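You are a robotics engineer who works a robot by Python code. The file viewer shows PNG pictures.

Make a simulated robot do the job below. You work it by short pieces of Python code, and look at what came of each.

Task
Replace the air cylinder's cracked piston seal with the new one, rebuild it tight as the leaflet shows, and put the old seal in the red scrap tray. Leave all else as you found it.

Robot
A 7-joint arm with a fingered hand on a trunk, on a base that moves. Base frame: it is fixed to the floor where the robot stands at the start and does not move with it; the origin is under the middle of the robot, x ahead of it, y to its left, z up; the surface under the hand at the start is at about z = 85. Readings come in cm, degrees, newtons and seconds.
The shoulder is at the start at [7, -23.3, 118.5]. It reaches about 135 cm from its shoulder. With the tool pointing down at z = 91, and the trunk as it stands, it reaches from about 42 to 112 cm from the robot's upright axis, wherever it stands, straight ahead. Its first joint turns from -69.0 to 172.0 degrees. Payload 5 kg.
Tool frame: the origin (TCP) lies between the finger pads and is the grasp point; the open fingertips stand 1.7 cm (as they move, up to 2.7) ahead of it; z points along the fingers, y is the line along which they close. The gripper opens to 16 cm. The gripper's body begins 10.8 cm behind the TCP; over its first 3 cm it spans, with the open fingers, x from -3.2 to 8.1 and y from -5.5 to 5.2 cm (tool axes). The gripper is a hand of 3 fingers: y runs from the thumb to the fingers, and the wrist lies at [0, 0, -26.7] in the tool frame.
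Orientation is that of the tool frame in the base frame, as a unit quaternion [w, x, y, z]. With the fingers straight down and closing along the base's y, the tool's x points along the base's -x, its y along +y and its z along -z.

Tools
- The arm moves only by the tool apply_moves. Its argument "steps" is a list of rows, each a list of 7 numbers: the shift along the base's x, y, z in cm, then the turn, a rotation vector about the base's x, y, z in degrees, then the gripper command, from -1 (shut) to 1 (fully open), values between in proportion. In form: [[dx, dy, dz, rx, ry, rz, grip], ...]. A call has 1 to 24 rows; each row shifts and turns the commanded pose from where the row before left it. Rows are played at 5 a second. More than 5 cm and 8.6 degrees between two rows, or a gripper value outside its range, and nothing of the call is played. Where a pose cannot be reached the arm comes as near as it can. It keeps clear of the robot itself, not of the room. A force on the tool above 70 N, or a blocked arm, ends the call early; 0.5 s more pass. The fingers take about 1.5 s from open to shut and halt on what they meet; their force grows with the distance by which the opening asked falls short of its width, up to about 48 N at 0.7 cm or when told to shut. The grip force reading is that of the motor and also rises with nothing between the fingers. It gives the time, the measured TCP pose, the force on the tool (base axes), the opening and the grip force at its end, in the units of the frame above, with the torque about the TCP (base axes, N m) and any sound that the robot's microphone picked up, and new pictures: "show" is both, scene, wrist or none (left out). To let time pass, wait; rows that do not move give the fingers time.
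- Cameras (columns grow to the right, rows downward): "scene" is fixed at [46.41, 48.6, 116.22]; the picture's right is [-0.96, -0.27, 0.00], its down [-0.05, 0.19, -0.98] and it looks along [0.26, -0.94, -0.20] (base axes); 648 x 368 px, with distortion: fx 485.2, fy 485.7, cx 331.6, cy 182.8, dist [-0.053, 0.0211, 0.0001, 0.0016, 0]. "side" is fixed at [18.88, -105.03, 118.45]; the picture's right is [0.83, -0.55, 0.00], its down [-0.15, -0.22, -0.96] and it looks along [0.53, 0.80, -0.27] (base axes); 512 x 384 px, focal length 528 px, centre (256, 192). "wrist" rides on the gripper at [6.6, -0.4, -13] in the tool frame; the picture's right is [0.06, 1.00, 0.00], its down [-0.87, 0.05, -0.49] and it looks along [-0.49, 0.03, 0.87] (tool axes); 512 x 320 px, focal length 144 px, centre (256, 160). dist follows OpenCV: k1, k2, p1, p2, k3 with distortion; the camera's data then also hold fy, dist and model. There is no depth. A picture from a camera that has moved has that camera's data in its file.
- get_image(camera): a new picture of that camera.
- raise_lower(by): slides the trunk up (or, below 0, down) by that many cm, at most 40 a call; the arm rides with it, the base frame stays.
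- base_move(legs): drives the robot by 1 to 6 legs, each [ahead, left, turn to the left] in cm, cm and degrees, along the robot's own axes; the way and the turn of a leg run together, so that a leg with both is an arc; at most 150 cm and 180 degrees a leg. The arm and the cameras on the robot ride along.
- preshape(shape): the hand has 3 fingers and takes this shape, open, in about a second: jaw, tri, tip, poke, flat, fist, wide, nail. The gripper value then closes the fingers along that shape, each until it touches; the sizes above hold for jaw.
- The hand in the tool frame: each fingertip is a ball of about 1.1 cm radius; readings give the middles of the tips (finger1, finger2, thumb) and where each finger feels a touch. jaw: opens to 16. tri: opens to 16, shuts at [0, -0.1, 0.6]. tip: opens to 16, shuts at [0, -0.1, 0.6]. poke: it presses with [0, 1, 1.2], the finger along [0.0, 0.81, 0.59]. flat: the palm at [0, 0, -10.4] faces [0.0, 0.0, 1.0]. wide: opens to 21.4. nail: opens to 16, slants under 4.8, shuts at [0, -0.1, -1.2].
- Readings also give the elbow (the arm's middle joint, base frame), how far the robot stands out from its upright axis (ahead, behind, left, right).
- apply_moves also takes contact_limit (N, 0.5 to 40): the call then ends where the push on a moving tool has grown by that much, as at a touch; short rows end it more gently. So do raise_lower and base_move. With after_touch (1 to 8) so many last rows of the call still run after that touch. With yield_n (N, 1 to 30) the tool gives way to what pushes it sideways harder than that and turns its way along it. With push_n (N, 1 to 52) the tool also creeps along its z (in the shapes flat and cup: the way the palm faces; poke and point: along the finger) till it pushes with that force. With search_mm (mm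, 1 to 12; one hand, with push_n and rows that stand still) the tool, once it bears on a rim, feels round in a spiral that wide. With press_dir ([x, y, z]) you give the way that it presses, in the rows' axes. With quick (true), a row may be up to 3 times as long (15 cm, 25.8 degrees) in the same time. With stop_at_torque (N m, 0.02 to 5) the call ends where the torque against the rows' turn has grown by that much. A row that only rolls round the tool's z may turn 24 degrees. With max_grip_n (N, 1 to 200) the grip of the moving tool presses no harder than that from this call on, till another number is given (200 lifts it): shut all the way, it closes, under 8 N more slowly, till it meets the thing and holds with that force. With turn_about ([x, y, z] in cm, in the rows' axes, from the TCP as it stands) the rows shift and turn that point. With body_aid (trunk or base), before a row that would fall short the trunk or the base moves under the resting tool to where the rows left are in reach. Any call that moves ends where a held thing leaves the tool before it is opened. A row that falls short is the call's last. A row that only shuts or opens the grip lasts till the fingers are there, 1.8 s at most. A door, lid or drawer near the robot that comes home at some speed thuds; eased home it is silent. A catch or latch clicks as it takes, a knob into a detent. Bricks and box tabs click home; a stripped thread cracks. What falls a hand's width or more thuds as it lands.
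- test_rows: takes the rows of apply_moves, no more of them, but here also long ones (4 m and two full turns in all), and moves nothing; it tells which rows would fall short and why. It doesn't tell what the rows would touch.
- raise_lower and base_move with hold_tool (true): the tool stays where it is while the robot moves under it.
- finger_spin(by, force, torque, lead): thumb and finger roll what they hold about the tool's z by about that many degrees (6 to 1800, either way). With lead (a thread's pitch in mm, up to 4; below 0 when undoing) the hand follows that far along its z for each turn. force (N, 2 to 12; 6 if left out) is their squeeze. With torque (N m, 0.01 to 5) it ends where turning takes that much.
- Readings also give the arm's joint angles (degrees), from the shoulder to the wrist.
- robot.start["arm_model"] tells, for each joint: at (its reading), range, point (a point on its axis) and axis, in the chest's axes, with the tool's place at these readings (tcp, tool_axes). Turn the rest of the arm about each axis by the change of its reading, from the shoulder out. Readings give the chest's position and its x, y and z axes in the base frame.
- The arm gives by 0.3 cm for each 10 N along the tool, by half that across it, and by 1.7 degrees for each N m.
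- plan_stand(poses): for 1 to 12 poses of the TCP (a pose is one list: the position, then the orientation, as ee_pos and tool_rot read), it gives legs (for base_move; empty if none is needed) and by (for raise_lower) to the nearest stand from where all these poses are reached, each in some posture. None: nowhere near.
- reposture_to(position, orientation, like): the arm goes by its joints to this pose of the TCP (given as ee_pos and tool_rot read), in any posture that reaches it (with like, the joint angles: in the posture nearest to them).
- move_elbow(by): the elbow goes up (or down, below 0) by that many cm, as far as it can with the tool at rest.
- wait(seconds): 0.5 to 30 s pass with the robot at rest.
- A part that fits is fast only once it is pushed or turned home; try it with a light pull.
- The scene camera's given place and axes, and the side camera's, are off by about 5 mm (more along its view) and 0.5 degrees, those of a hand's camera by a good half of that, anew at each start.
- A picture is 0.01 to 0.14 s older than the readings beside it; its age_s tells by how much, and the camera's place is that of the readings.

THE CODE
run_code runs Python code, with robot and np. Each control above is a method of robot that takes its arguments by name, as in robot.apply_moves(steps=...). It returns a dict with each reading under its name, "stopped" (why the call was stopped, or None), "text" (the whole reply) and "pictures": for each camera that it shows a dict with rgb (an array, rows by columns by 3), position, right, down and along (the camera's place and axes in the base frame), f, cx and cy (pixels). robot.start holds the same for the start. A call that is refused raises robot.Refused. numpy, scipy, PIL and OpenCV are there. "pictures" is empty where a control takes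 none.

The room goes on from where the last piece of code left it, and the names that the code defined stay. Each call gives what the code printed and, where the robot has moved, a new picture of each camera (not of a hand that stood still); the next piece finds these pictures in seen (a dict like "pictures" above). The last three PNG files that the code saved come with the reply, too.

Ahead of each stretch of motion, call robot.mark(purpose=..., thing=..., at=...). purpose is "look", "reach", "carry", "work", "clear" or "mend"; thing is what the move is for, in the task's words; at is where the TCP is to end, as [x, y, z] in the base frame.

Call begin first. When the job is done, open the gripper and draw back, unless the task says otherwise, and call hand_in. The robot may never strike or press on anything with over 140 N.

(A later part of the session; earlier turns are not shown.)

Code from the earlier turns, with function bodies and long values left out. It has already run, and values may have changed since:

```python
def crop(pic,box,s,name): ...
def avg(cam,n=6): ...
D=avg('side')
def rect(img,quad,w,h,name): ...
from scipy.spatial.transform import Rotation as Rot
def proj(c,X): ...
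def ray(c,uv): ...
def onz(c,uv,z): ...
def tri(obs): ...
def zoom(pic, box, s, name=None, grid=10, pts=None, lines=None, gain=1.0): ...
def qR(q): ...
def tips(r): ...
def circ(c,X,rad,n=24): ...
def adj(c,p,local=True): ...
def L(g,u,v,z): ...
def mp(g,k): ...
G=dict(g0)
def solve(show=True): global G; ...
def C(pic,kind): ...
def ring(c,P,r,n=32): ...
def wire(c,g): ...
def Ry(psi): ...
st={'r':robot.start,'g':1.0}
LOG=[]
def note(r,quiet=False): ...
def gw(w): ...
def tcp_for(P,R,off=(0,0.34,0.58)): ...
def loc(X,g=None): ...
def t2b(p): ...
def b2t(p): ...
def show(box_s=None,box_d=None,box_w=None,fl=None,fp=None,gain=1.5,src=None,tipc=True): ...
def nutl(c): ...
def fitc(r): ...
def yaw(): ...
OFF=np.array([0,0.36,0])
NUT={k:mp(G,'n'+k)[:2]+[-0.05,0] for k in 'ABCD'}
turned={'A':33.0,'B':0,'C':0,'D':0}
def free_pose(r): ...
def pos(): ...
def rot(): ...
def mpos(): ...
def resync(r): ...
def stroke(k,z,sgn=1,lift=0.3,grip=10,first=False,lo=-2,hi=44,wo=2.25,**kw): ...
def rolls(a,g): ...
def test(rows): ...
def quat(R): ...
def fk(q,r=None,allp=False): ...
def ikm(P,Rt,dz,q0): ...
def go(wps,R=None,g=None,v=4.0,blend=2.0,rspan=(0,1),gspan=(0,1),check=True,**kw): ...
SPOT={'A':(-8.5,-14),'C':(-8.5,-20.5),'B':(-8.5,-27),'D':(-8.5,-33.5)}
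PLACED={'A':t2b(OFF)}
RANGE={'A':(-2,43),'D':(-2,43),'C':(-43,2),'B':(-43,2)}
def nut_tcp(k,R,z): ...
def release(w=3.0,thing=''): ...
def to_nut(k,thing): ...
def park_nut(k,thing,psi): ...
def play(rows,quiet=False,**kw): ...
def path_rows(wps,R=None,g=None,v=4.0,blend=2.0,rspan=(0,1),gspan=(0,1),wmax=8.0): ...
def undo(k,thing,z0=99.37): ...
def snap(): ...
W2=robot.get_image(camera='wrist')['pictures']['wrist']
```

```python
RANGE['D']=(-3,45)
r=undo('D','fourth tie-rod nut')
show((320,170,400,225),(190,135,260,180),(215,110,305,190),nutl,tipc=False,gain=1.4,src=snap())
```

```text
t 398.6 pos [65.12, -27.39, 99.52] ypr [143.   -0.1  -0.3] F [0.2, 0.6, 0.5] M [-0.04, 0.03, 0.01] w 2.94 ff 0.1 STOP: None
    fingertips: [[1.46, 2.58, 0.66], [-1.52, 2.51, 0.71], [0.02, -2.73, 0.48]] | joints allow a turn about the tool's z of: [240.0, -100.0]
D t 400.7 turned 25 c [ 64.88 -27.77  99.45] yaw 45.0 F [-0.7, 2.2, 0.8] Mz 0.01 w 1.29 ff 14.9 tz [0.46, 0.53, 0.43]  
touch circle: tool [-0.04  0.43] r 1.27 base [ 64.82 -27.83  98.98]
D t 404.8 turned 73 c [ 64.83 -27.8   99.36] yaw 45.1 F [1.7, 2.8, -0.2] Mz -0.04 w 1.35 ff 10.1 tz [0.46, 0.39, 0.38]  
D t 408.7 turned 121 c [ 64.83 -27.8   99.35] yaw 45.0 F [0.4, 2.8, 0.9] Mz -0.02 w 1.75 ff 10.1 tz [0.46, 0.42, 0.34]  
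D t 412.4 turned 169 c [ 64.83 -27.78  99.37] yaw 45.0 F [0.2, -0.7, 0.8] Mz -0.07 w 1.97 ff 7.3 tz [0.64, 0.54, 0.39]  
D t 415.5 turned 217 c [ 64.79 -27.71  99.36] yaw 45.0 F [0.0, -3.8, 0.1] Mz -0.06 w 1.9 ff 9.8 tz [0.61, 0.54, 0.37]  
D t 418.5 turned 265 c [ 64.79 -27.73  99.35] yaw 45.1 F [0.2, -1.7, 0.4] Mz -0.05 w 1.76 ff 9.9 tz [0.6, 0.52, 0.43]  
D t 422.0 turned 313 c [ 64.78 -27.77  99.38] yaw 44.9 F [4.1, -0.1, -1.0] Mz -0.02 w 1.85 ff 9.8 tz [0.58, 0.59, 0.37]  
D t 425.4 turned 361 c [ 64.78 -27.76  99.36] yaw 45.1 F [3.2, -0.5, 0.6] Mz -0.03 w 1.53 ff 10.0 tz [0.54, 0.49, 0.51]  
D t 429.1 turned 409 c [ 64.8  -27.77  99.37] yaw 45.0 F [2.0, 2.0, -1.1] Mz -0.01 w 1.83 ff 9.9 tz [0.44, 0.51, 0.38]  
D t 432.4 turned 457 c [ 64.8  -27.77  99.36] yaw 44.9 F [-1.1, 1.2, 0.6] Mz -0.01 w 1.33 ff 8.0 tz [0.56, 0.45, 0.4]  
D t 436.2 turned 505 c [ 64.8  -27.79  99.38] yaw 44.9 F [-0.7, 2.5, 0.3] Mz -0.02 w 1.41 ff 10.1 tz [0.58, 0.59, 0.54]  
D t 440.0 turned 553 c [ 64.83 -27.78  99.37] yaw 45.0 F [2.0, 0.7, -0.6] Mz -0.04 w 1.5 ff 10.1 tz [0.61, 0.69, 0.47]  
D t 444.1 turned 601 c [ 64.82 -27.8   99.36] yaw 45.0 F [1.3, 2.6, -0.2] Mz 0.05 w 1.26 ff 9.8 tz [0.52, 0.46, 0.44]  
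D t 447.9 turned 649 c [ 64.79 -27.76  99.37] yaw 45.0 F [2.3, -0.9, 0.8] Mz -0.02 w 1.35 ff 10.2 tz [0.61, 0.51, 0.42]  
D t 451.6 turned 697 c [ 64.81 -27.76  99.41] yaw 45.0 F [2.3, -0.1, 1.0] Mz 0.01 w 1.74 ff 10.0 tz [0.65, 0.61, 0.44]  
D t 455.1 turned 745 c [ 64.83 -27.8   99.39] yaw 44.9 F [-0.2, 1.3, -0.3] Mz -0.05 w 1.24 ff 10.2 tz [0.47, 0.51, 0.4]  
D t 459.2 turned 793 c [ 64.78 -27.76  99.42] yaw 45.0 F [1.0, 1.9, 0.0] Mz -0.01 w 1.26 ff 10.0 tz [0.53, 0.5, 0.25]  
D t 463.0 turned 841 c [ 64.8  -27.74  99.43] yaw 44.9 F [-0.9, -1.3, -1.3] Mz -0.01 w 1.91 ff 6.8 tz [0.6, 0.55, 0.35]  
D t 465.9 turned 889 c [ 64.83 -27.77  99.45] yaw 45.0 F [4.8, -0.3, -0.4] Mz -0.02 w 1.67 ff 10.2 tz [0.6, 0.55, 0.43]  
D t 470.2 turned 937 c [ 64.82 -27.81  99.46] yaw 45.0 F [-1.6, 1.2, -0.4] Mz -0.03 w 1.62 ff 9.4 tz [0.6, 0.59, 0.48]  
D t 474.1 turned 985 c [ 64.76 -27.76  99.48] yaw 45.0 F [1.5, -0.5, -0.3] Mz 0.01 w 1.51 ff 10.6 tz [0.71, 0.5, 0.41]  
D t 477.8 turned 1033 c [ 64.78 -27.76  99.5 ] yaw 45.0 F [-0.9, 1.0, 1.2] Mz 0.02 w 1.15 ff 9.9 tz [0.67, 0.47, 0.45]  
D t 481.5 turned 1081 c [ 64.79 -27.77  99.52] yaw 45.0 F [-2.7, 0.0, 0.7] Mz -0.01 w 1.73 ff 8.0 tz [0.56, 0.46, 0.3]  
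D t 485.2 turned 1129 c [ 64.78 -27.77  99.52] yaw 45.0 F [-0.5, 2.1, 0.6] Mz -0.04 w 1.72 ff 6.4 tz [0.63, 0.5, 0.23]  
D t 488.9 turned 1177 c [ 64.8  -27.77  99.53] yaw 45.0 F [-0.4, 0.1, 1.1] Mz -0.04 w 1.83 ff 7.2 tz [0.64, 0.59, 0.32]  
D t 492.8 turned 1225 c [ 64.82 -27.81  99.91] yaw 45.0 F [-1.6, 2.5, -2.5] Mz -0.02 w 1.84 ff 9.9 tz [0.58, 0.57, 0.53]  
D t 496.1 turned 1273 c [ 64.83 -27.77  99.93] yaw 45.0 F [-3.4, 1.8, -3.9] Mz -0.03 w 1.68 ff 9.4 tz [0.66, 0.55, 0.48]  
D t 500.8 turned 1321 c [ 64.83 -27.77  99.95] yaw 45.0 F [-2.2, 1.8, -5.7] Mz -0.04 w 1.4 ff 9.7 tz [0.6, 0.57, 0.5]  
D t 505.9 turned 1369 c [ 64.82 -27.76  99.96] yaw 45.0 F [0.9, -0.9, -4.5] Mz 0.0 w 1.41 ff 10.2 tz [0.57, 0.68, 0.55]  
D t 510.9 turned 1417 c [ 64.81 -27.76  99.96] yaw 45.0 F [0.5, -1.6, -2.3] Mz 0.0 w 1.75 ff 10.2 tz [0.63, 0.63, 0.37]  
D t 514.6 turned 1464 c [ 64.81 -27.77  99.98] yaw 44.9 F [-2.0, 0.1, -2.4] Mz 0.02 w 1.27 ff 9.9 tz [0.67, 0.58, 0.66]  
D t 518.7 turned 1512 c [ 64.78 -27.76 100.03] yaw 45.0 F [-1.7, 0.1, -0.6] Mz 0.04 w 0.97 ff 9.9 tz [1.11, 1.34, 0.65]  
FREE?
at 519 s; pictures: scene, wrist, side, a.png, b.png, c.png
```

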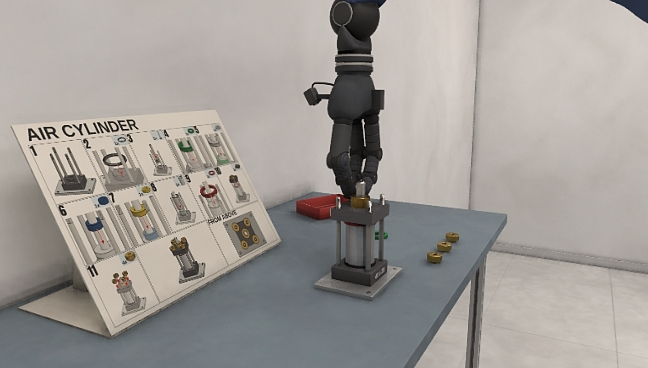

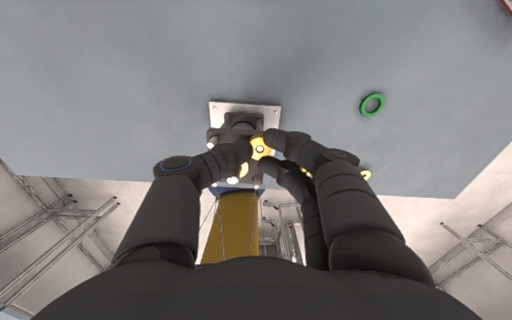

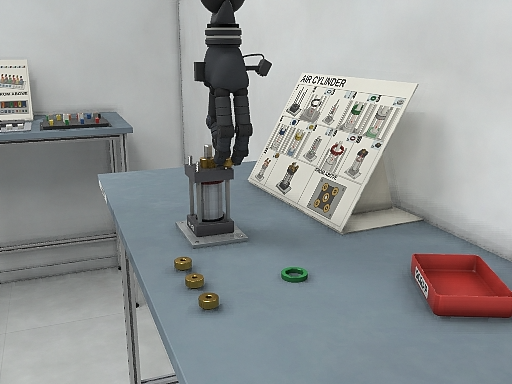

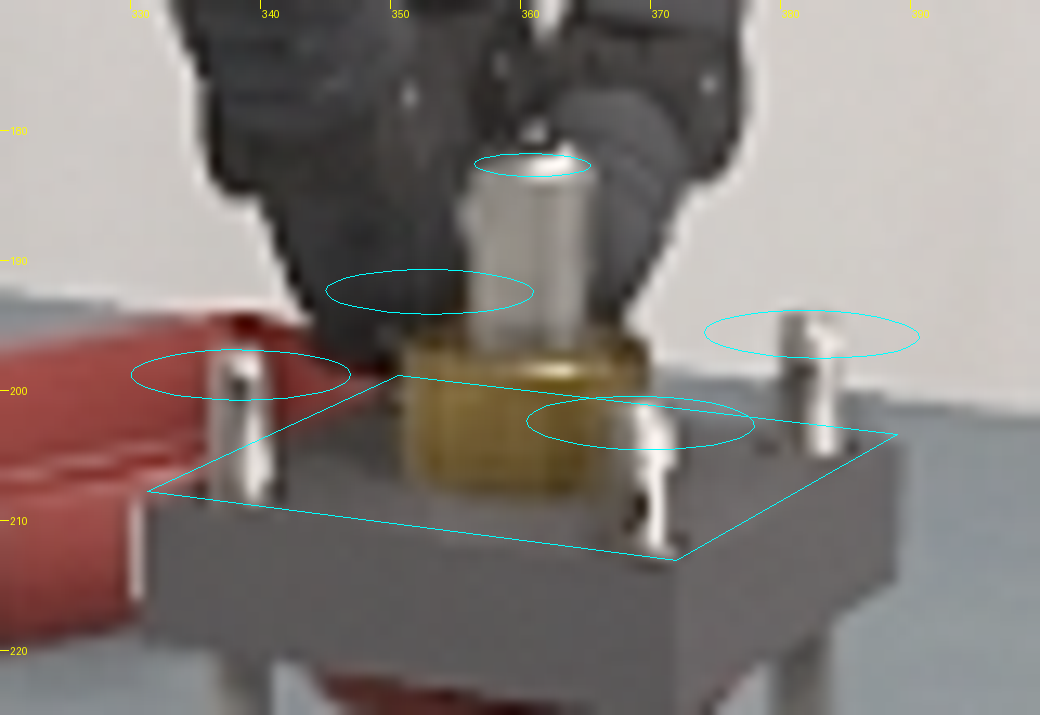

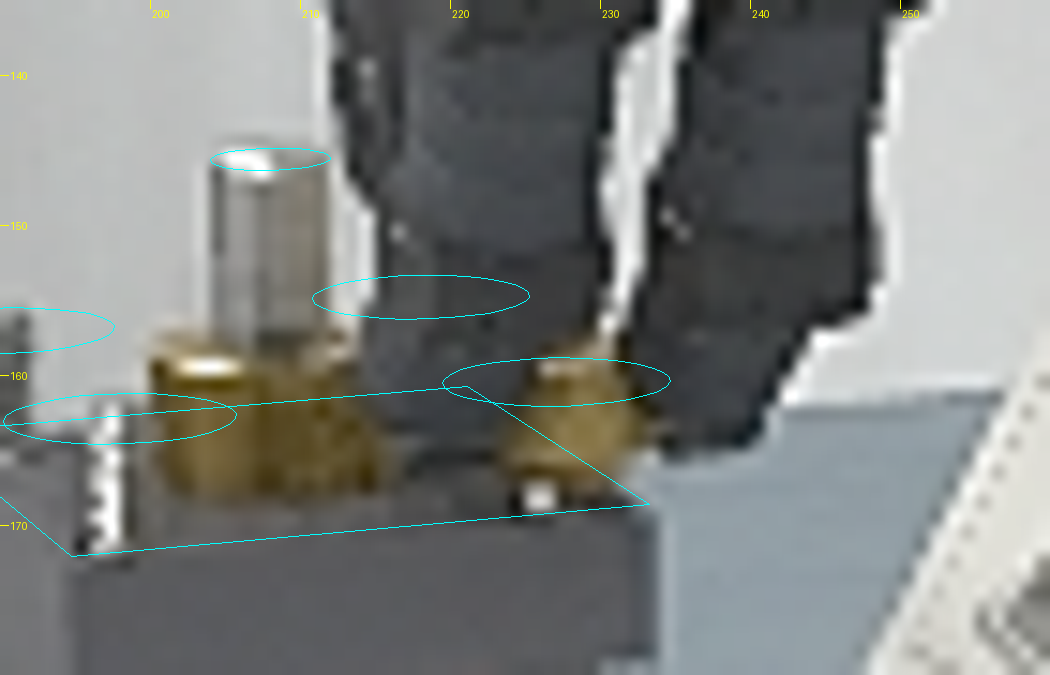

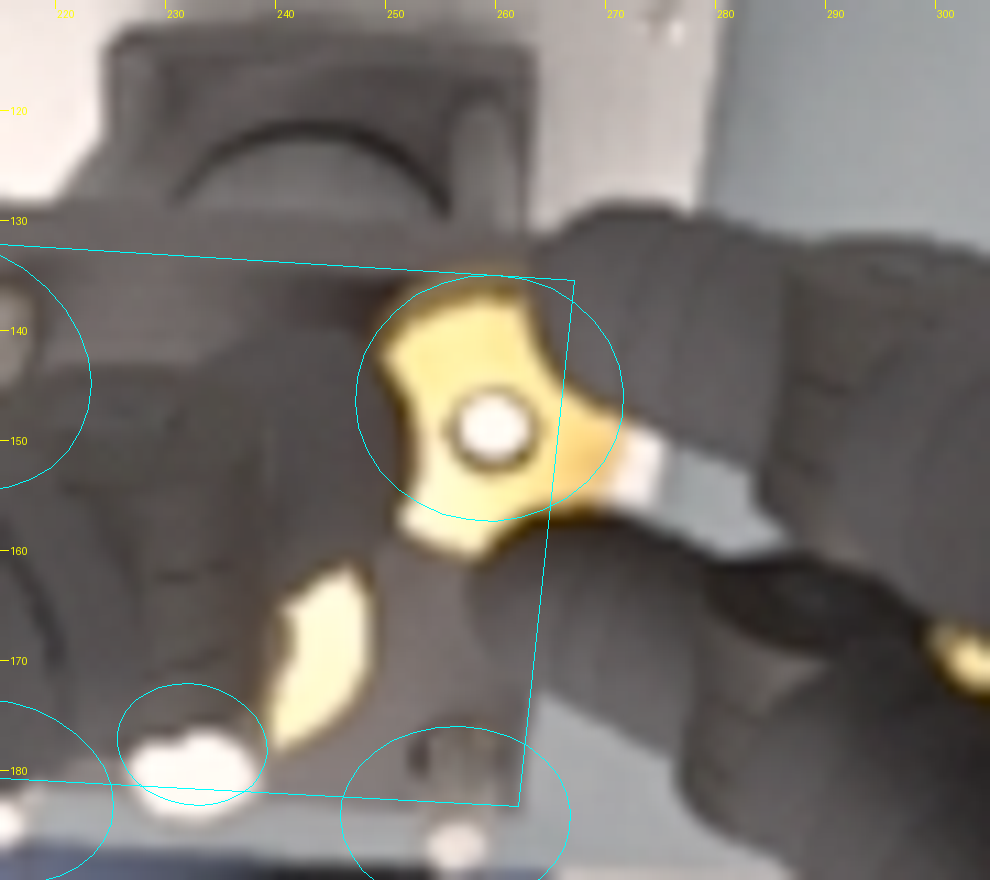

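```python
OFF=np.array([0,0.3,0])
k='D'; base=turned[k]
for i in range(14):
    pull=i>=4
    r=stroke(k,99.48+(turned[k]-base)/360*0.1,lift=0.3 if pull else 0,lo=-3,hi=44,wo=2.7)
    if r['stopped'] or np.abs(r['force'][:2]).max()>12 or abs(r['torque'][2])>0.15: print('CHECK'); break
    if pull and r['force'][2]>-1.7: print('FREE?'); break
show((320,170,400,225),(190,135,260,180),(215,110,305,190),nutl,tipc=False,gain=1.4,src=snap())
```

```text
D t 523.2 turned 1559 c [ 64.79 -27.73  99.46] yaw 44.0 F [-1.4, 0.3, -0.2] Mz 0.02 w 1.31 ff 8.3 tz [0.52, 0.51, 0.41]  
D t 527.5 turned 1606 c [ 64.84 -27.77  99.52] yaw 43.9 F [-2.9, 2.3, 0.7] Mz -0.09 w 1.55 ff 10.2 tz [0.55, 0.56, 0.5]  
D t 531.6 turned 1653 c [ 64.82 -27.76  99.53] yaw 44.0 F [-0.8, 1.6, 0.0] Mz -0.01 w 1.23 ff 10.0 tz [0.47, 0.53, 0.38]  
D t 535.7 turned 1700 c [ 64.83 -27.76  99.53] yaw 44.0 F [-2.5, 0.8, 0.7] Mz -0.03 w 1.48 ff 9.9 tz [0.59, 0.52, 0.31]  
D t 539.8 turned 1747 c [ 64.78 -27.79  99.82] yaw 44.0 F [-1.8, 3.3, -1.3] Mz -0.01 w 1.35 ff 10.2 tz [0.62, 0.53, 0.49]  
FREE?
at 540 s; pictures: scene, wrist, side, a.png, b.png, c.png
```

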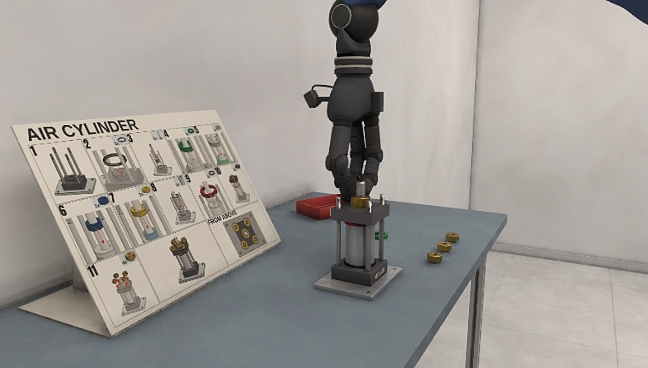

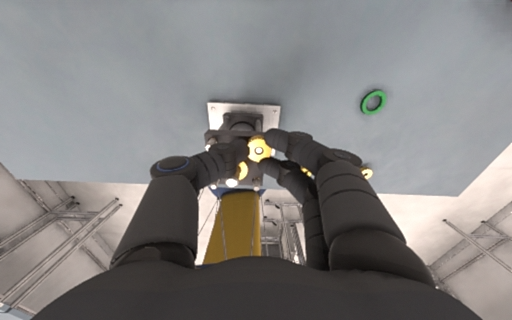

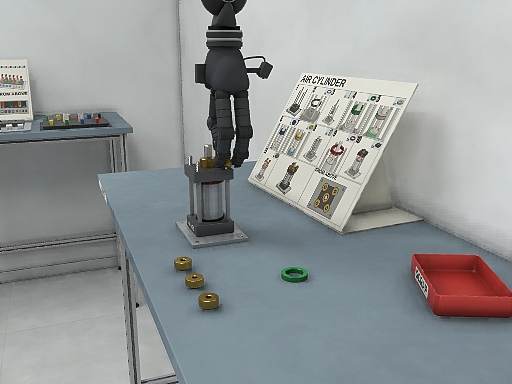

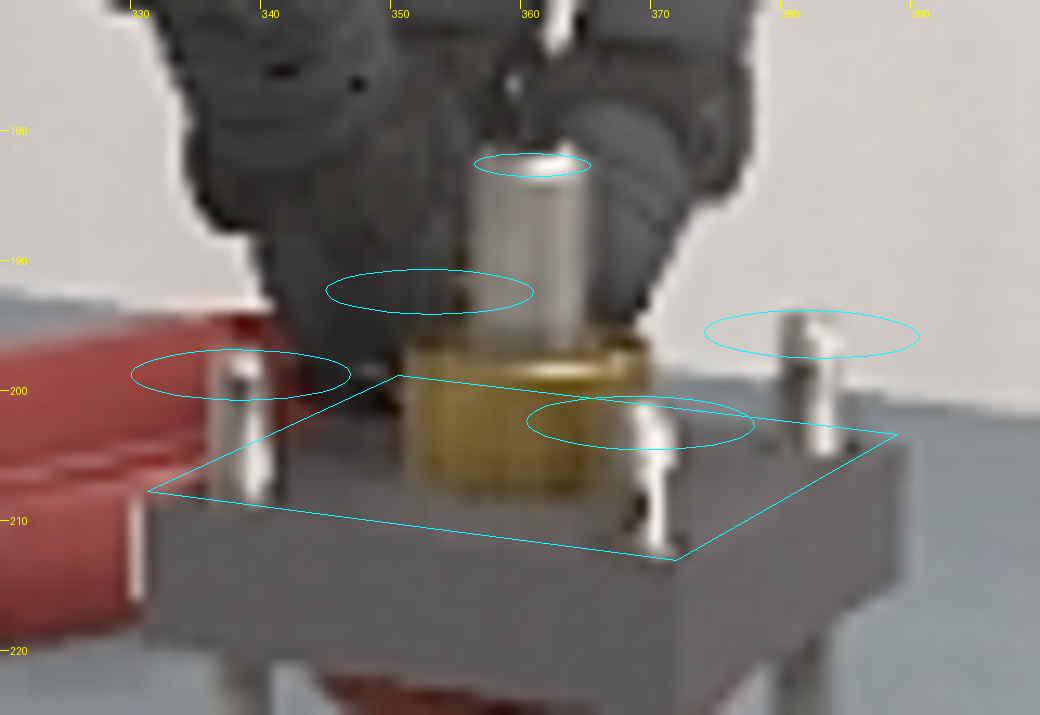

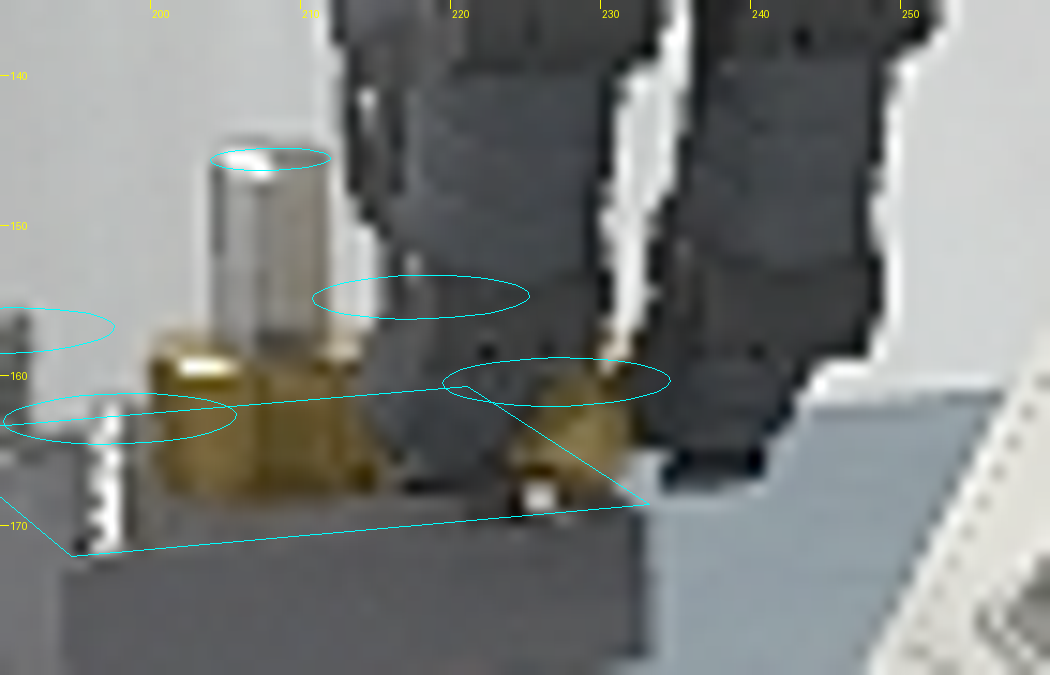

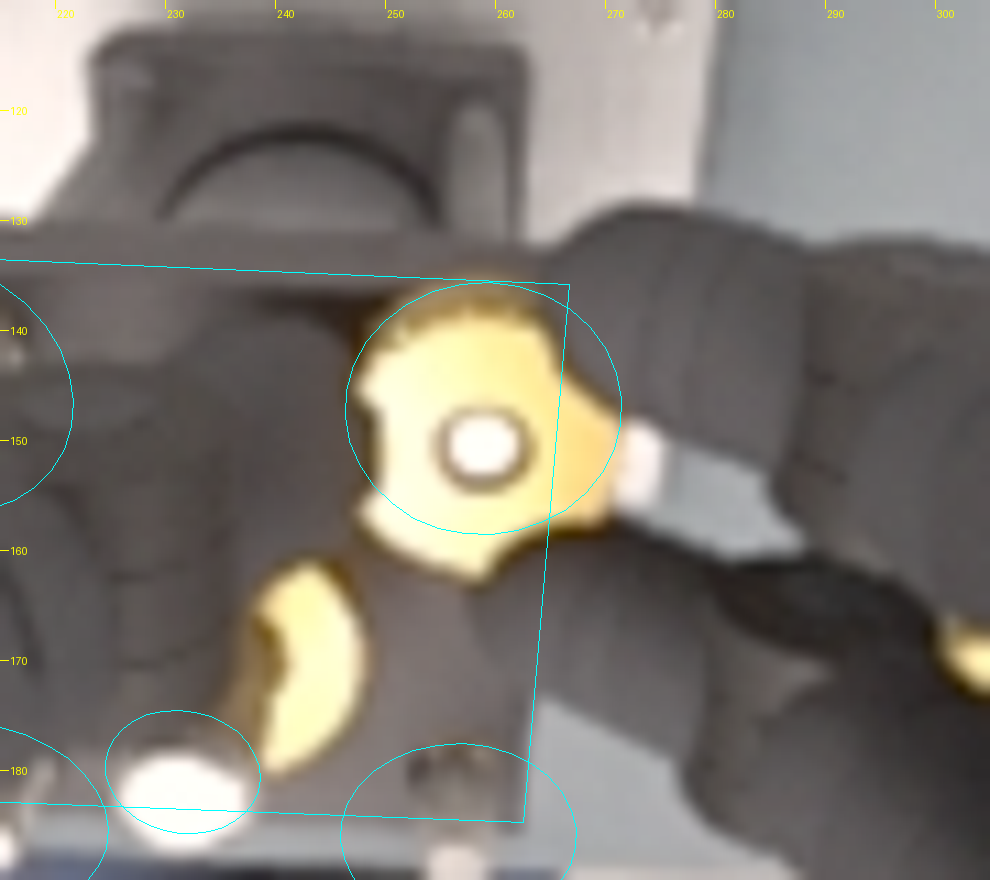

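```python
for l in LOG[-12:]: print(l['time'],l['fingertips'],l.get('touch'),l['force'],l['torque'])
sn=snap()
zoom(sn['side'],(212,150,244,178),30,'b.png',gain=1.8,lines=[ring(C(sn['side'],'d'),np.r_[NUT['D'],z],r_) for z,r_ in ((97.42,.9),(97.42+.45,.9))])
zoom(D,(212,150,244,178),30,'a.png',gain=1.8,lines=[ring(C(sn['side'],'d'),np.r_[NUT['D'],z],r_) for z,r_ in ((97.42,.9),(97.42+.45,.9))])
```

```text
492.8 [[1.56, 1.9, 0.64], [-1.49, 1.9, 0.65], [-0.01, -1.89, 0.37]] [[1.02, 1.21, 0.58], [-0.78, 1.38, 0.57], [0.12, -0.95, 0.53]] [-1.6, 2.5, -2.5] [0.03, 0.0, -0.02]
496.1 [[1.56, 1.9, 0.64], [-1.49, 1.79, 0.7], [-0.06, -1.78, 0.4]] [[0.93, 1.27, 0.66], [-0.9, 1.14, 0.55], [0.11, -0.97, 0.48]] [-3.4, 1.8, -3.9] [0.0, 0.05, -0.03]
500.8 [[1.59, 1.78, 0.67], [-1.51, 1.71, 0.61], [0.11, -1.72, 0.45]] [[0.87, 1.34, 0.6], [-0.92, 1.38, 0.57], [-0.04, -0.89, 0.5]] [-2.2, 1.8, -5.7] [0.02, 0.03, -0.04]
505.9 [[1.54, 1.88, 0.63], [-1.43, 1.8, 0.7], [0.01, -1.84, 0.51]] [[0.91, 1.31, 0.57], [-0.87, 1.36, 0.68], [0.09, -0.84, 0.55]] [0.9, -0.9, -4.5] [0.01, -0.03, 0.0]
510.9 [[1.57, 1.79, 0.59], [-1.61, 1.79, 0.57], [0.02, -1.91, 0.41]] [[1.0, 1.2, 0.63], [-0.89, 1.29, 0.63], [0.02, -0.9, 0.37]] [0.5, -1.6, -2.3] [0.01, 0.0, 0.0]
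514.6 [[1.57, 1.79, 0.59], [-1.41, 1.33, 0.45], [0.05, -1.71, 0.38]] [[1.11, 1.18, 0.67], [-1.03, 0.92, 0.58], [0.05, -0.96, 0.66]] [-2.0, 0.1, -2.4] [0.01, 0.0, 0.02]
518.7 [[1.45, 1.62, 0.56], [-1.47, 1.3, 0.65], [-0.01, -1.43, 0.33]] [[1.01, 1.25, 1.11], [-0.99, 0.96, 1.34], [0.1, -0.92, 0.65]] [-1.7, 0.1, -0.6] [0.07, 0.0, 0.04]
523.2 [[1.48, 1.49, 0.44], [-1.51, 1.34, 0.46], [0.0, -1.52, 0.49]] [[1.05, 1.14, 0.52], [-1.08, 0.9, 0.51], [0.14, -0.91, 0.41]] [-1.4, 0.3, -0.2] [-0.03, 0.03, 0.02]
527.5 [[1.49, 1.83, 0.57], [-1.45, 1.73, 0.69], [0.03, -1.92, 0.54]] [[1.02, 1.21, 0.55], [-0.93, 1.16, 0.56], [0.19, -0.95, 0.5]] [-2.9, 2.3, 0.7] [0.03, 0.03, -0.09]
531.6 [[1.45, 1.47, 0.5], [-1.51, 1.15, 0.43], [-0.01, -1.64, 0.36]] [[1.05, 1.08, 0.47], [-1.09, 0.91, 0.53], [0.14, -1.03, 0.38]] [-0.8, 1.6, 0.0] [-0.01, 0.01, -0.01]
535.7 [[1.52, 1.66, 0.55], [-1.54, 1.33, 0.43], [-0.01, -1.7, 0.38]] [[1.11, 1.11, 0.59], [-1.0, 1.02, 0.52], [0.09, -1.01, 0.31]] [-2.5, 0.8, 0.7] [0.0, 0.03, -0.03]
539.8 [[1.52, 1.66, 0.55], [-1.51, 1.28, 0.49], [0.02, -1.74, 0.42]] [[1.09, 1.11, 0.62], [-1.0, 0.81, 0.53], [0.06, -1.0, 0.49]] [-1.8, 3.3, -1.3] [0.03, 0.02, -0.01]
at 540 s; pictures: b.png, a.png
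```

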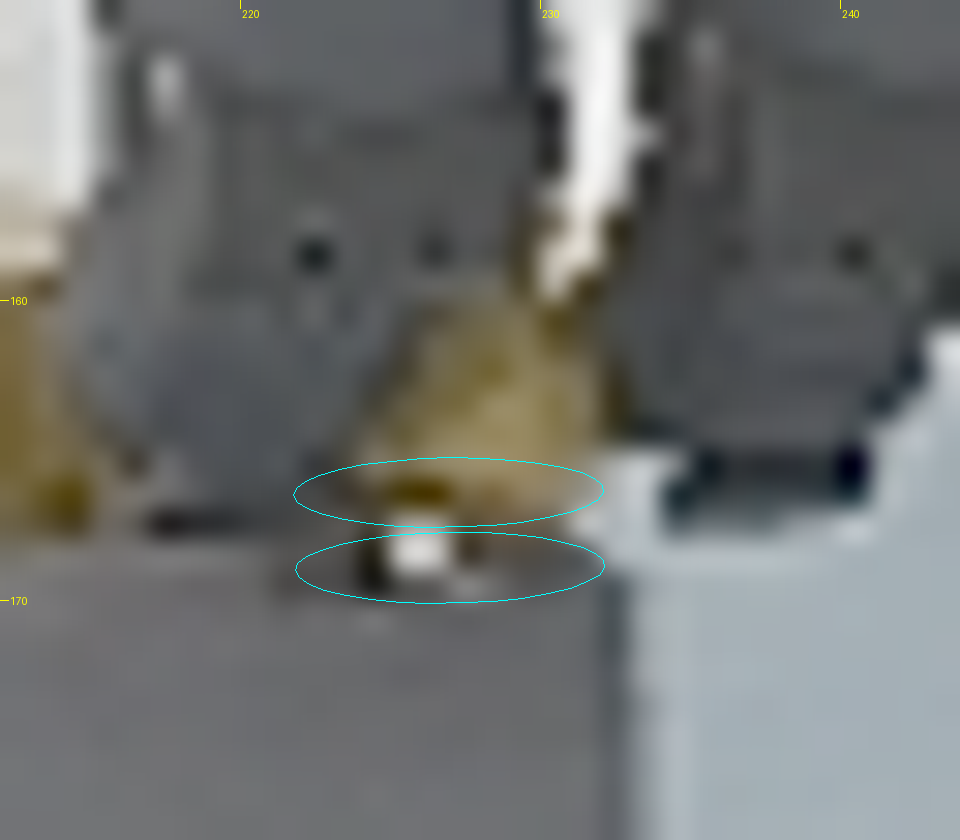

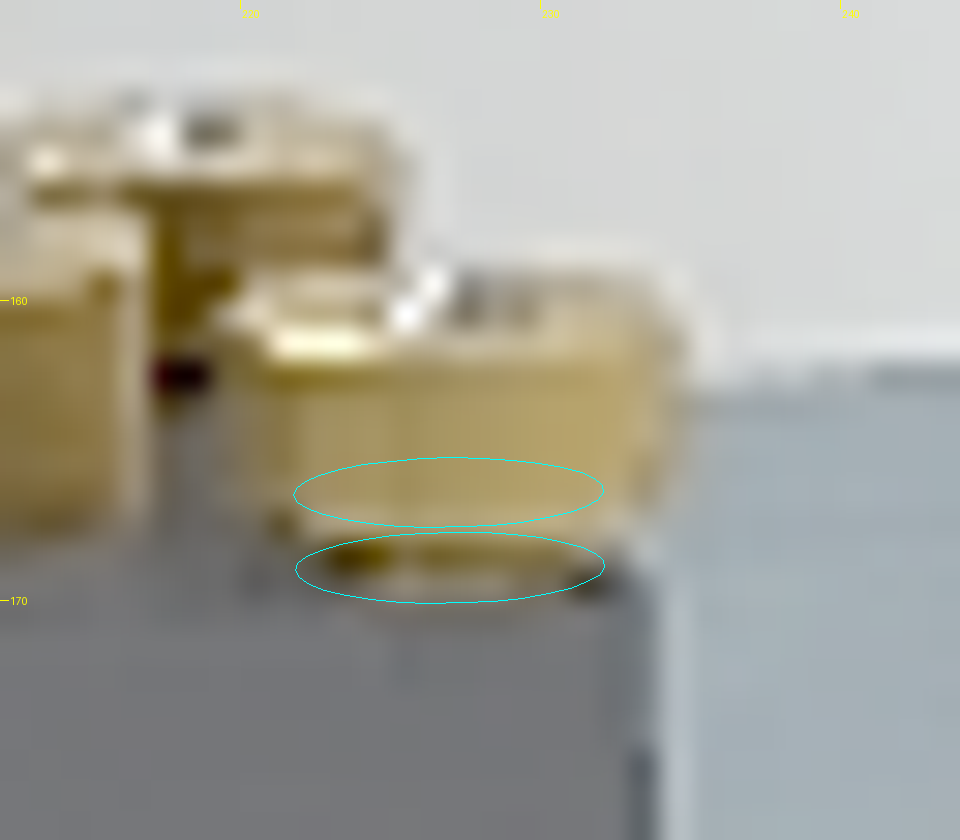

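```python
r=play([[0,0,0.2,0,0,0,-1]]*2+[[0,0,0,0,0,0,-1]]*2,contact_limit=6)
sn=snap()
zoom(sn['side'],(212,150,244,178),30,'b.png',gain=1.8,lines=[ring(C(sn['side'],'d'),np.r_[NUT['D'],z],r_) for z,r_ in ((97.42,.9),(97.42+.45,.9))])
zoom(sn['wrist'],(225,120,295,180),14,'c.png',gain=1.3)
```

```text
t 540.8 pos [64.83, -27.54, 100.26] ypr [166.6  -0.   -0.2] F [-0.7, 0.7, -0.4] M [0.01, -0.03, 0.0] w 1.22 ff 9.5 STOP: None
    mean force: [-0.56, 0.42, -0.86] | fingertips: [[1.52, 1.66, 0.55], [-1.51, 1.28, 0.49], [0.05, -1.59, 0.38]] | touch: [[1.12, 1.2, 0.64], [-0.95, 0.94, 0.5], [0.09, -1.03, 0.52]] | joints allow a turn about the tool's z of: [270.0, -70.0]
at 541 s; pictures: scene, wrist, side, b.png, c.png
```

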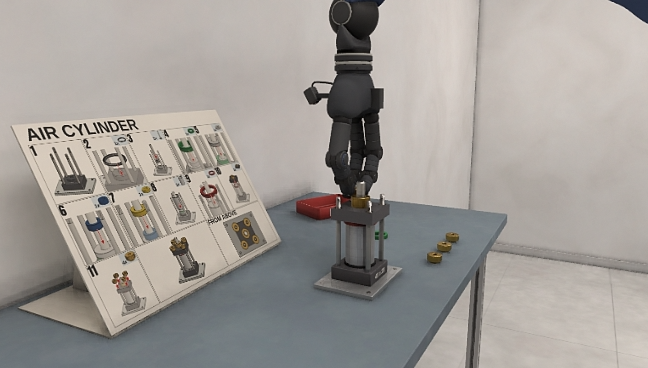

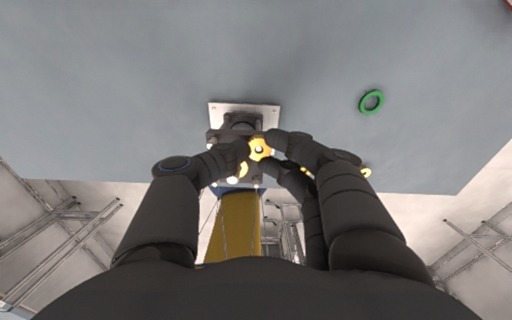

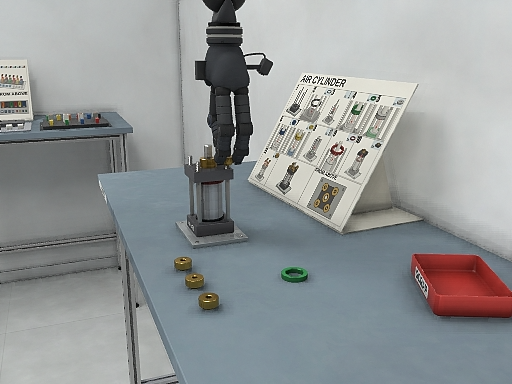

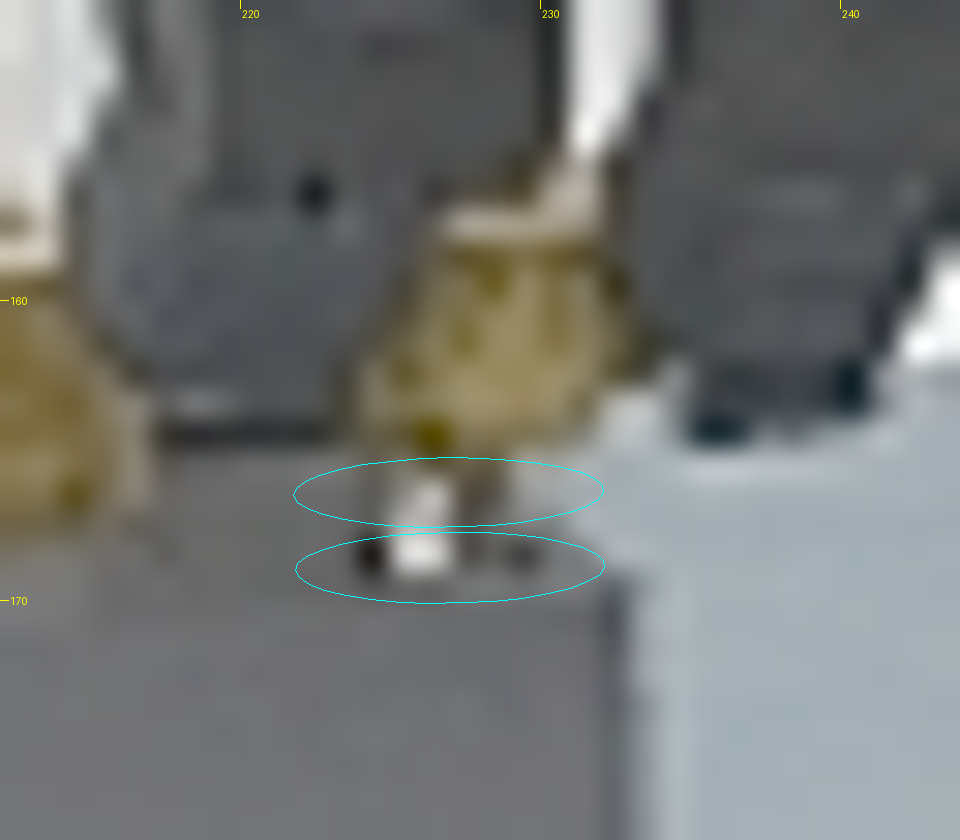

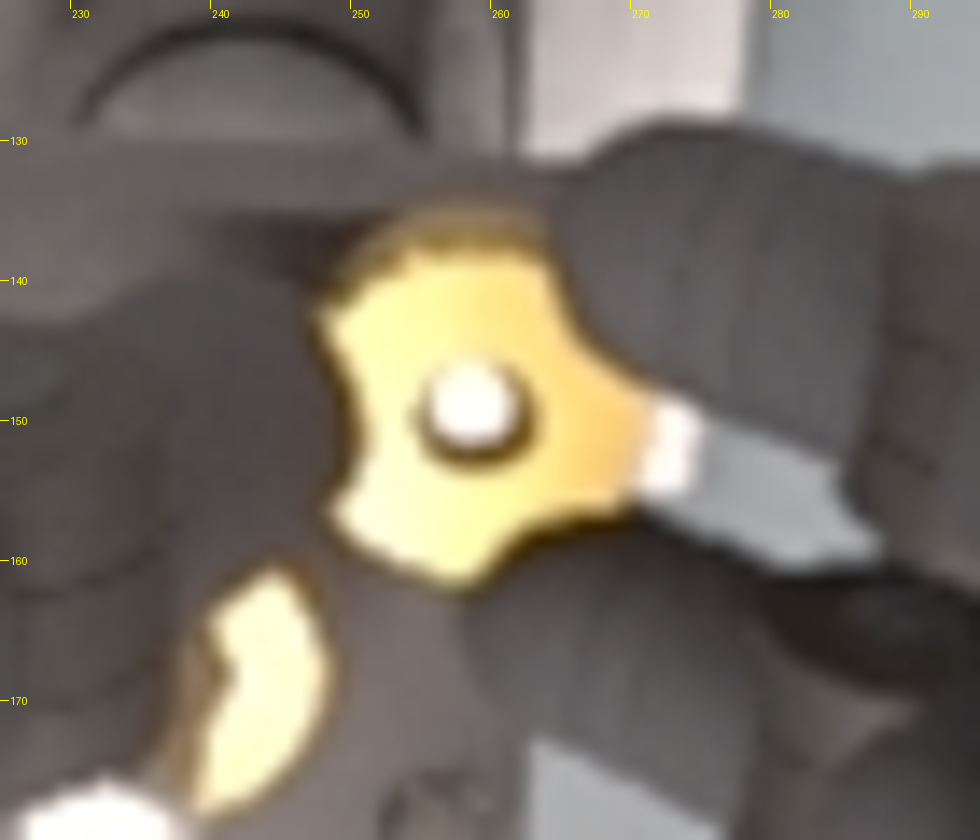

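```python
robot.mark(purpose='mend',thing='fourth tie-rod nut',at=list(nut_tcp('D',rot(),99.36)))
r=go([nut_tcp('D',rot(),99.55)],v=0.4,contact_limit=3)
r=play([[0,0,0,0,0,0,gw(2.8)]])
r=go([nut_tcp('D',rot(),99.36)],v=0.4,contact_limit=3)
sn=snap()
zoom(sn['side'],(212,150,244,178),30,'b.png',gain=1.8,lines=[ring(C(sn['side'],'d'),np.r_[NUT['D'],z],r_) for z,r_ in ((97.42,.9),(97.42+.45,.9))])
zoom(sn['wrist'],(225,120,295,180),14,'c.png',gain=1.0)
```

```text
t 542.0 pos [64.83, -27.49, 99.8] ypr [166.7  -0.   -0.2] F [-0.6, 0.7, 2.4] M [0.02, 0.01, -0.01] w 1.23 ff 9.6 STOP: stopped in row 2: the force on the tool changed by as much as was asked; the commanded pose now lies on the row's line, as far along as the tool got
    fingertips: [[1.52, 1.66, 0.55], [-1.51, 1.28, 0.49], [0.0, -1.66, 0.4]] | touch: [[1.14, 1.05, 0.64], [-0.98, 0.9, 0.53], [0.03, -1.07, 0.3]] | joints allow a turn about the tool's z of: [270.0, -80.0] | stopped in row 2: the force on the tool changed by as much as was asked; the commanded pose now lies on the row's line, as far along as the tool got
t 543.1 pos [64.86, -27.46, 99.79] ypr [166.7  -0.1  -0.2] F [-0.2, 0.2, 0.3] M [-0.04, -0.02, -0.01] w 2.85 ff 0.2 STOP: None
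    mean force: [-0.65, 0.03, 0.85] | fingertips: [[1.46, 2.39, 0.63], [-1.47, 2.39, 0.6], [-0.01, -2.6, 0.5]] | joints allow a turn about the tool's z of: [270.0, -80.0]
t 544.0 pos [64.78, -27.45, 99.4] ypr [166.7  -0.1  -0.2] F [-0.7, -0.8, -0.8] M [-0.01, -0.02, -0.02] w 2.85 ff 0.1 STOP: None
    fingertips: [[1.46, 2.39, 0.63], [-1.47, 2.39, 0.6], [-0.01, -2.6, 0.5]] | joints allow a turn about the tool's z of: [270.0, -80.0]
at 544 s; pictures: scene, wrist, side, b.png, c.png
```

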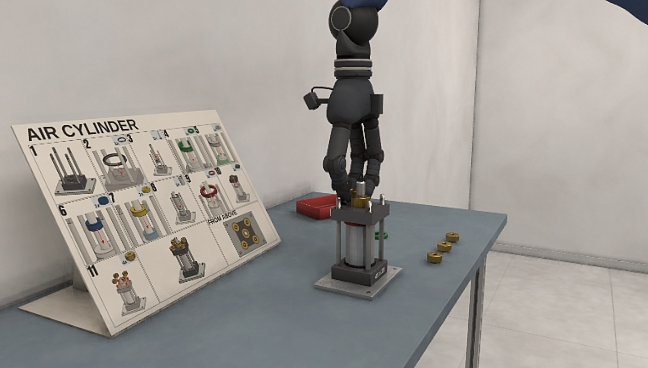

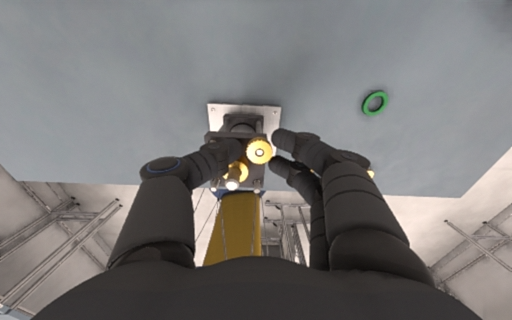

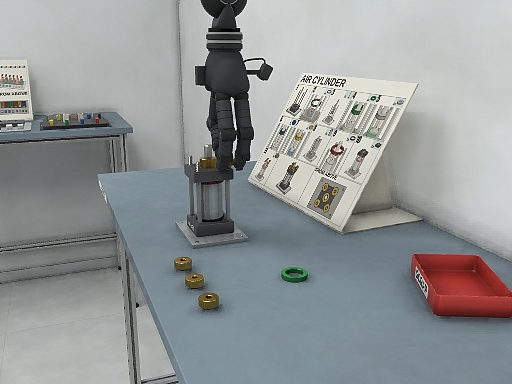

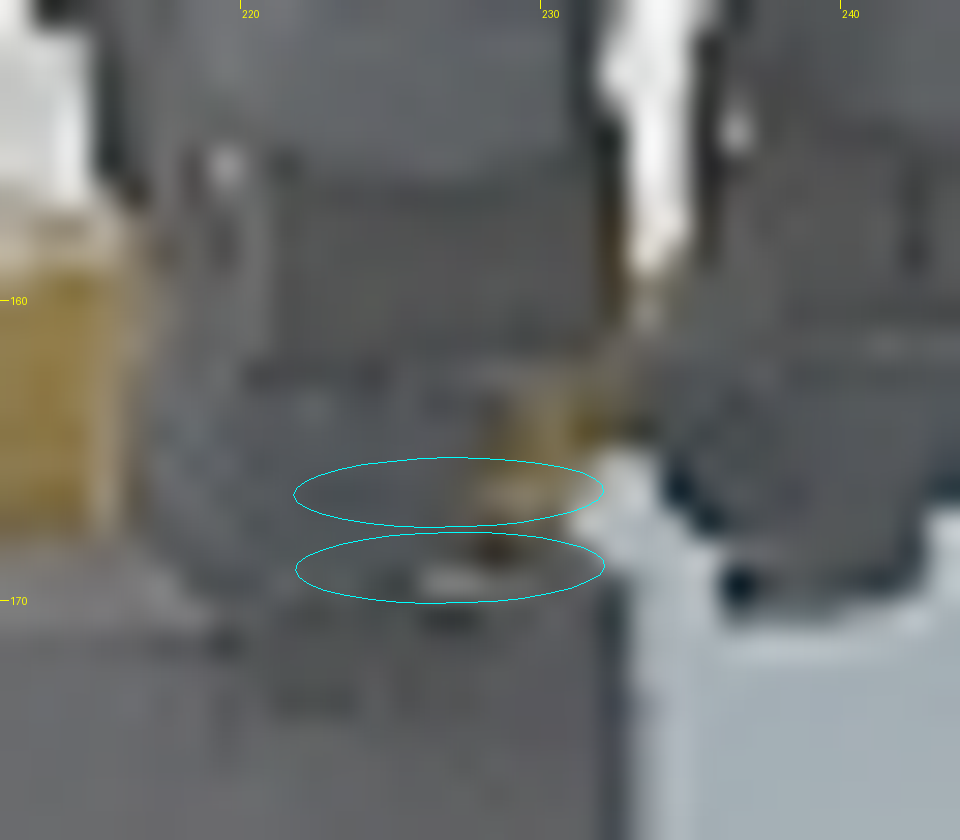

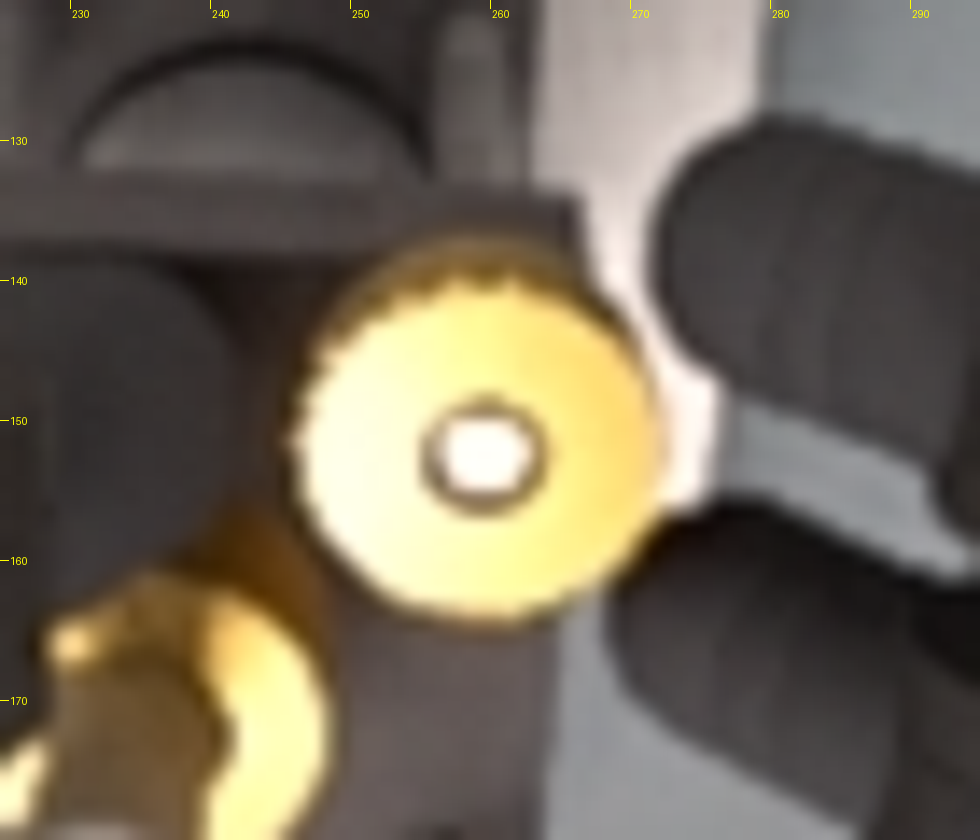

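```python
r=play([[0,0,0,0,0,0,-1]],max_grip_n=10)
r=park_nut('D','fourth tie-rod nut',140)
zoom(robot.get_image(camera='wrist')['pictures']['wrist'],(225,120,295,180),14,'c.png',gain=1.0)
```

```text
t 545.7 pos [64.78, -27.46, 99.38] ypr [166.7  -0.1  -0.2] F [-0.4, -0.2, -0.1] M [0.0, -0.01, 0.0] w 1.63 ff 8.2 STOP: None
    mean force: [0.03, -0.28, 0.32] | fingertips: [[1.49, 1.87, 0.62], [-1.48, 1.82, 0.54], [-0.07, -1.85, 0.46]] | touch: [[0.93, 1.2, 0.51], [-0.89, 1.3, 0.6], [0.05, -1.0, 0.51]] | joints allow a turn about the tool's z of: [270.0, -80.0]
t 546.8 pos [64.81, -27.49, 100.64] ypr [166.7  -0.   -0.2] F [0.6, -0.5, -0.4] M [-0.01, 0.0, 0.0] w 1.75 ff 10.2 STOP: None
    fingertips: [[1.5, 1.84, 0.66], [-1.48, 1.72, 0.63], [-0.03, -1.91, 0.41]] | touch: [[0.94, 1.27, 0.58], [-0.94, 1.22, 0.62], [0.07, -1.0, 0.36]] | joints allow a turn about the tool's z of: [270.0, -70.0]
t 550.6 pos [47.69, -55.43, 87.62] ypr [139.9  -0.    0.3] F [0.6, 0.7, 0.0] M [0.02, 0.0, -0.03] w 1.69 ff 10.1 STOP: None
    fingertips: [[1.5, 1.84, 0.66], [-1.42, 1.55, 0.47], [-0.03, -1.91, 0.41]] | touch: [[0.98, 1.21, 0.6], [-0.82, 1.11, 0.42], [0.1, -1.03, 0.45]] | joints allow a turn about the tool's z of: [270.0, -70.0]
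t 552.0 pos [47.58, -55.42, 86.84] ypr [139.9  -0.    0.3] F [1.3, 0.1, -0.7] M [0.0, -0.02, -0.01] w 1.67 ff 10.1 STOP: stopped in row 4: the force on the tool changed by as much as was asked; the commanded pose now lies on the row's line, as far along as the tool got
    fingertips: [[1.5, 1.84, 0.66], [-1.57, 1.57, 0.57], [-0.03, -1.91, 0.41]] | touch: [[1.01, 1.21, 0.63], [-0.85, 1.12, 0.51], [0.07, -0.96, 0.44]] | joints allow a turn about the tool's z of: [270.0, -70.0] | stopped in row 4: the force on the tool changed by as much as was asked; the commanded pose now lies on the row's line, as far along as the tool got
at 552 s; pictures: scene, wrist, side, c.png
```

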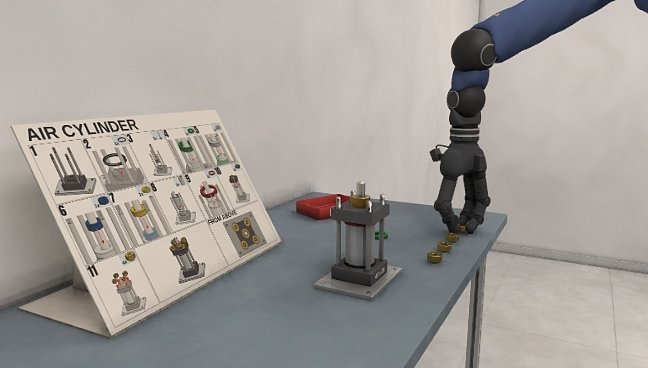

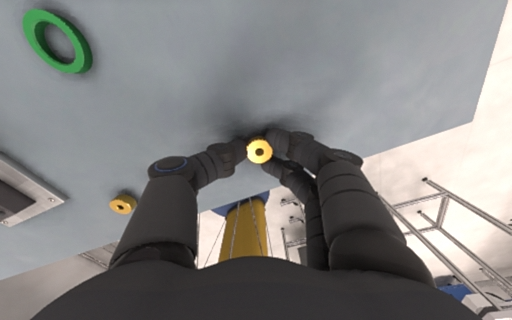

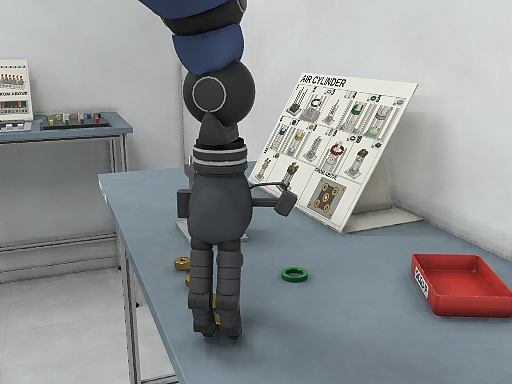

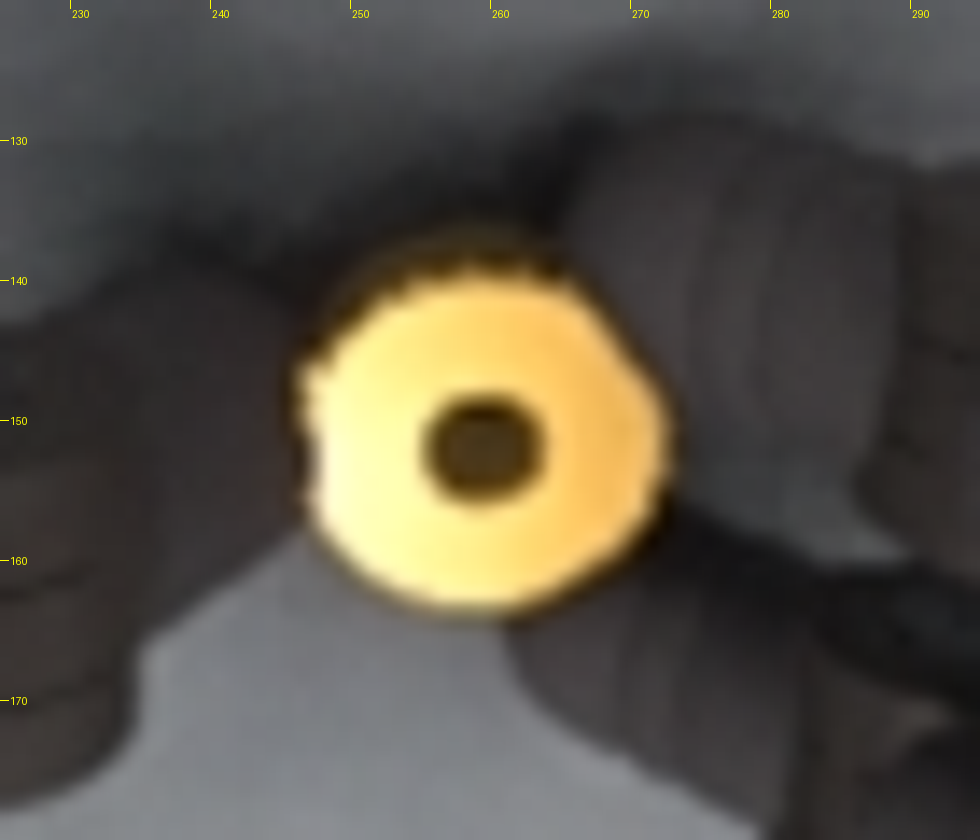

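```python
release(3.0,'fourth tie-rod nut')
CEN=np.mean([[59.7,-26.66],[65.92,-22.67],[60.84,-21.58],[64.81,-27.77]],0); print(CEN)
RC=Ry(G['yaw']+180); tc=np.r_[CEN,97.3]; p=pos()
robot.mark(purpose='reach',thing='top cap',at=list(tc))
r=go([[p[0],p[1],105.5],[tc[0],tc[1],105.5],tc+[0,0,2.5]],RC,gw(8.8),v=3.8,blend=5,rspan=(.15,.9),gspan=(.15,.7))
sn=snap()
def capl(c): return [proj(c,[L(dict(G,cx=CEN[0],cy=CEN[1]),s0*3.45,s1*3.45,97.42) for s0,s1 in [(-1,-1),(-1,1),(1,1),(1,-1),(-1,-1)]])]
show((310,150,420,240),None,(190,100,330,200),capl,src=sn,gain=1.3)
```

```text
[ 62.82 -24.67]
t 557.2 pos [63.02, -24.72, 99.87] ypr [168.1  -0.   -0.1] F [0.3, -0.5, -0.3] M [0.04, 0.03, 0.01] w 8.76 ff 0.1 STOP: None
    fingertips: [[1.5, 5.37, 0.69], [-1.54, 5.42, 0.71], [0.02, -5.51, 0.49]] | joints allow a turn about the tool's z of: [260.0, -80.0]
at 557 s; pictures: scene, wrist, side, a.png, c.png
```

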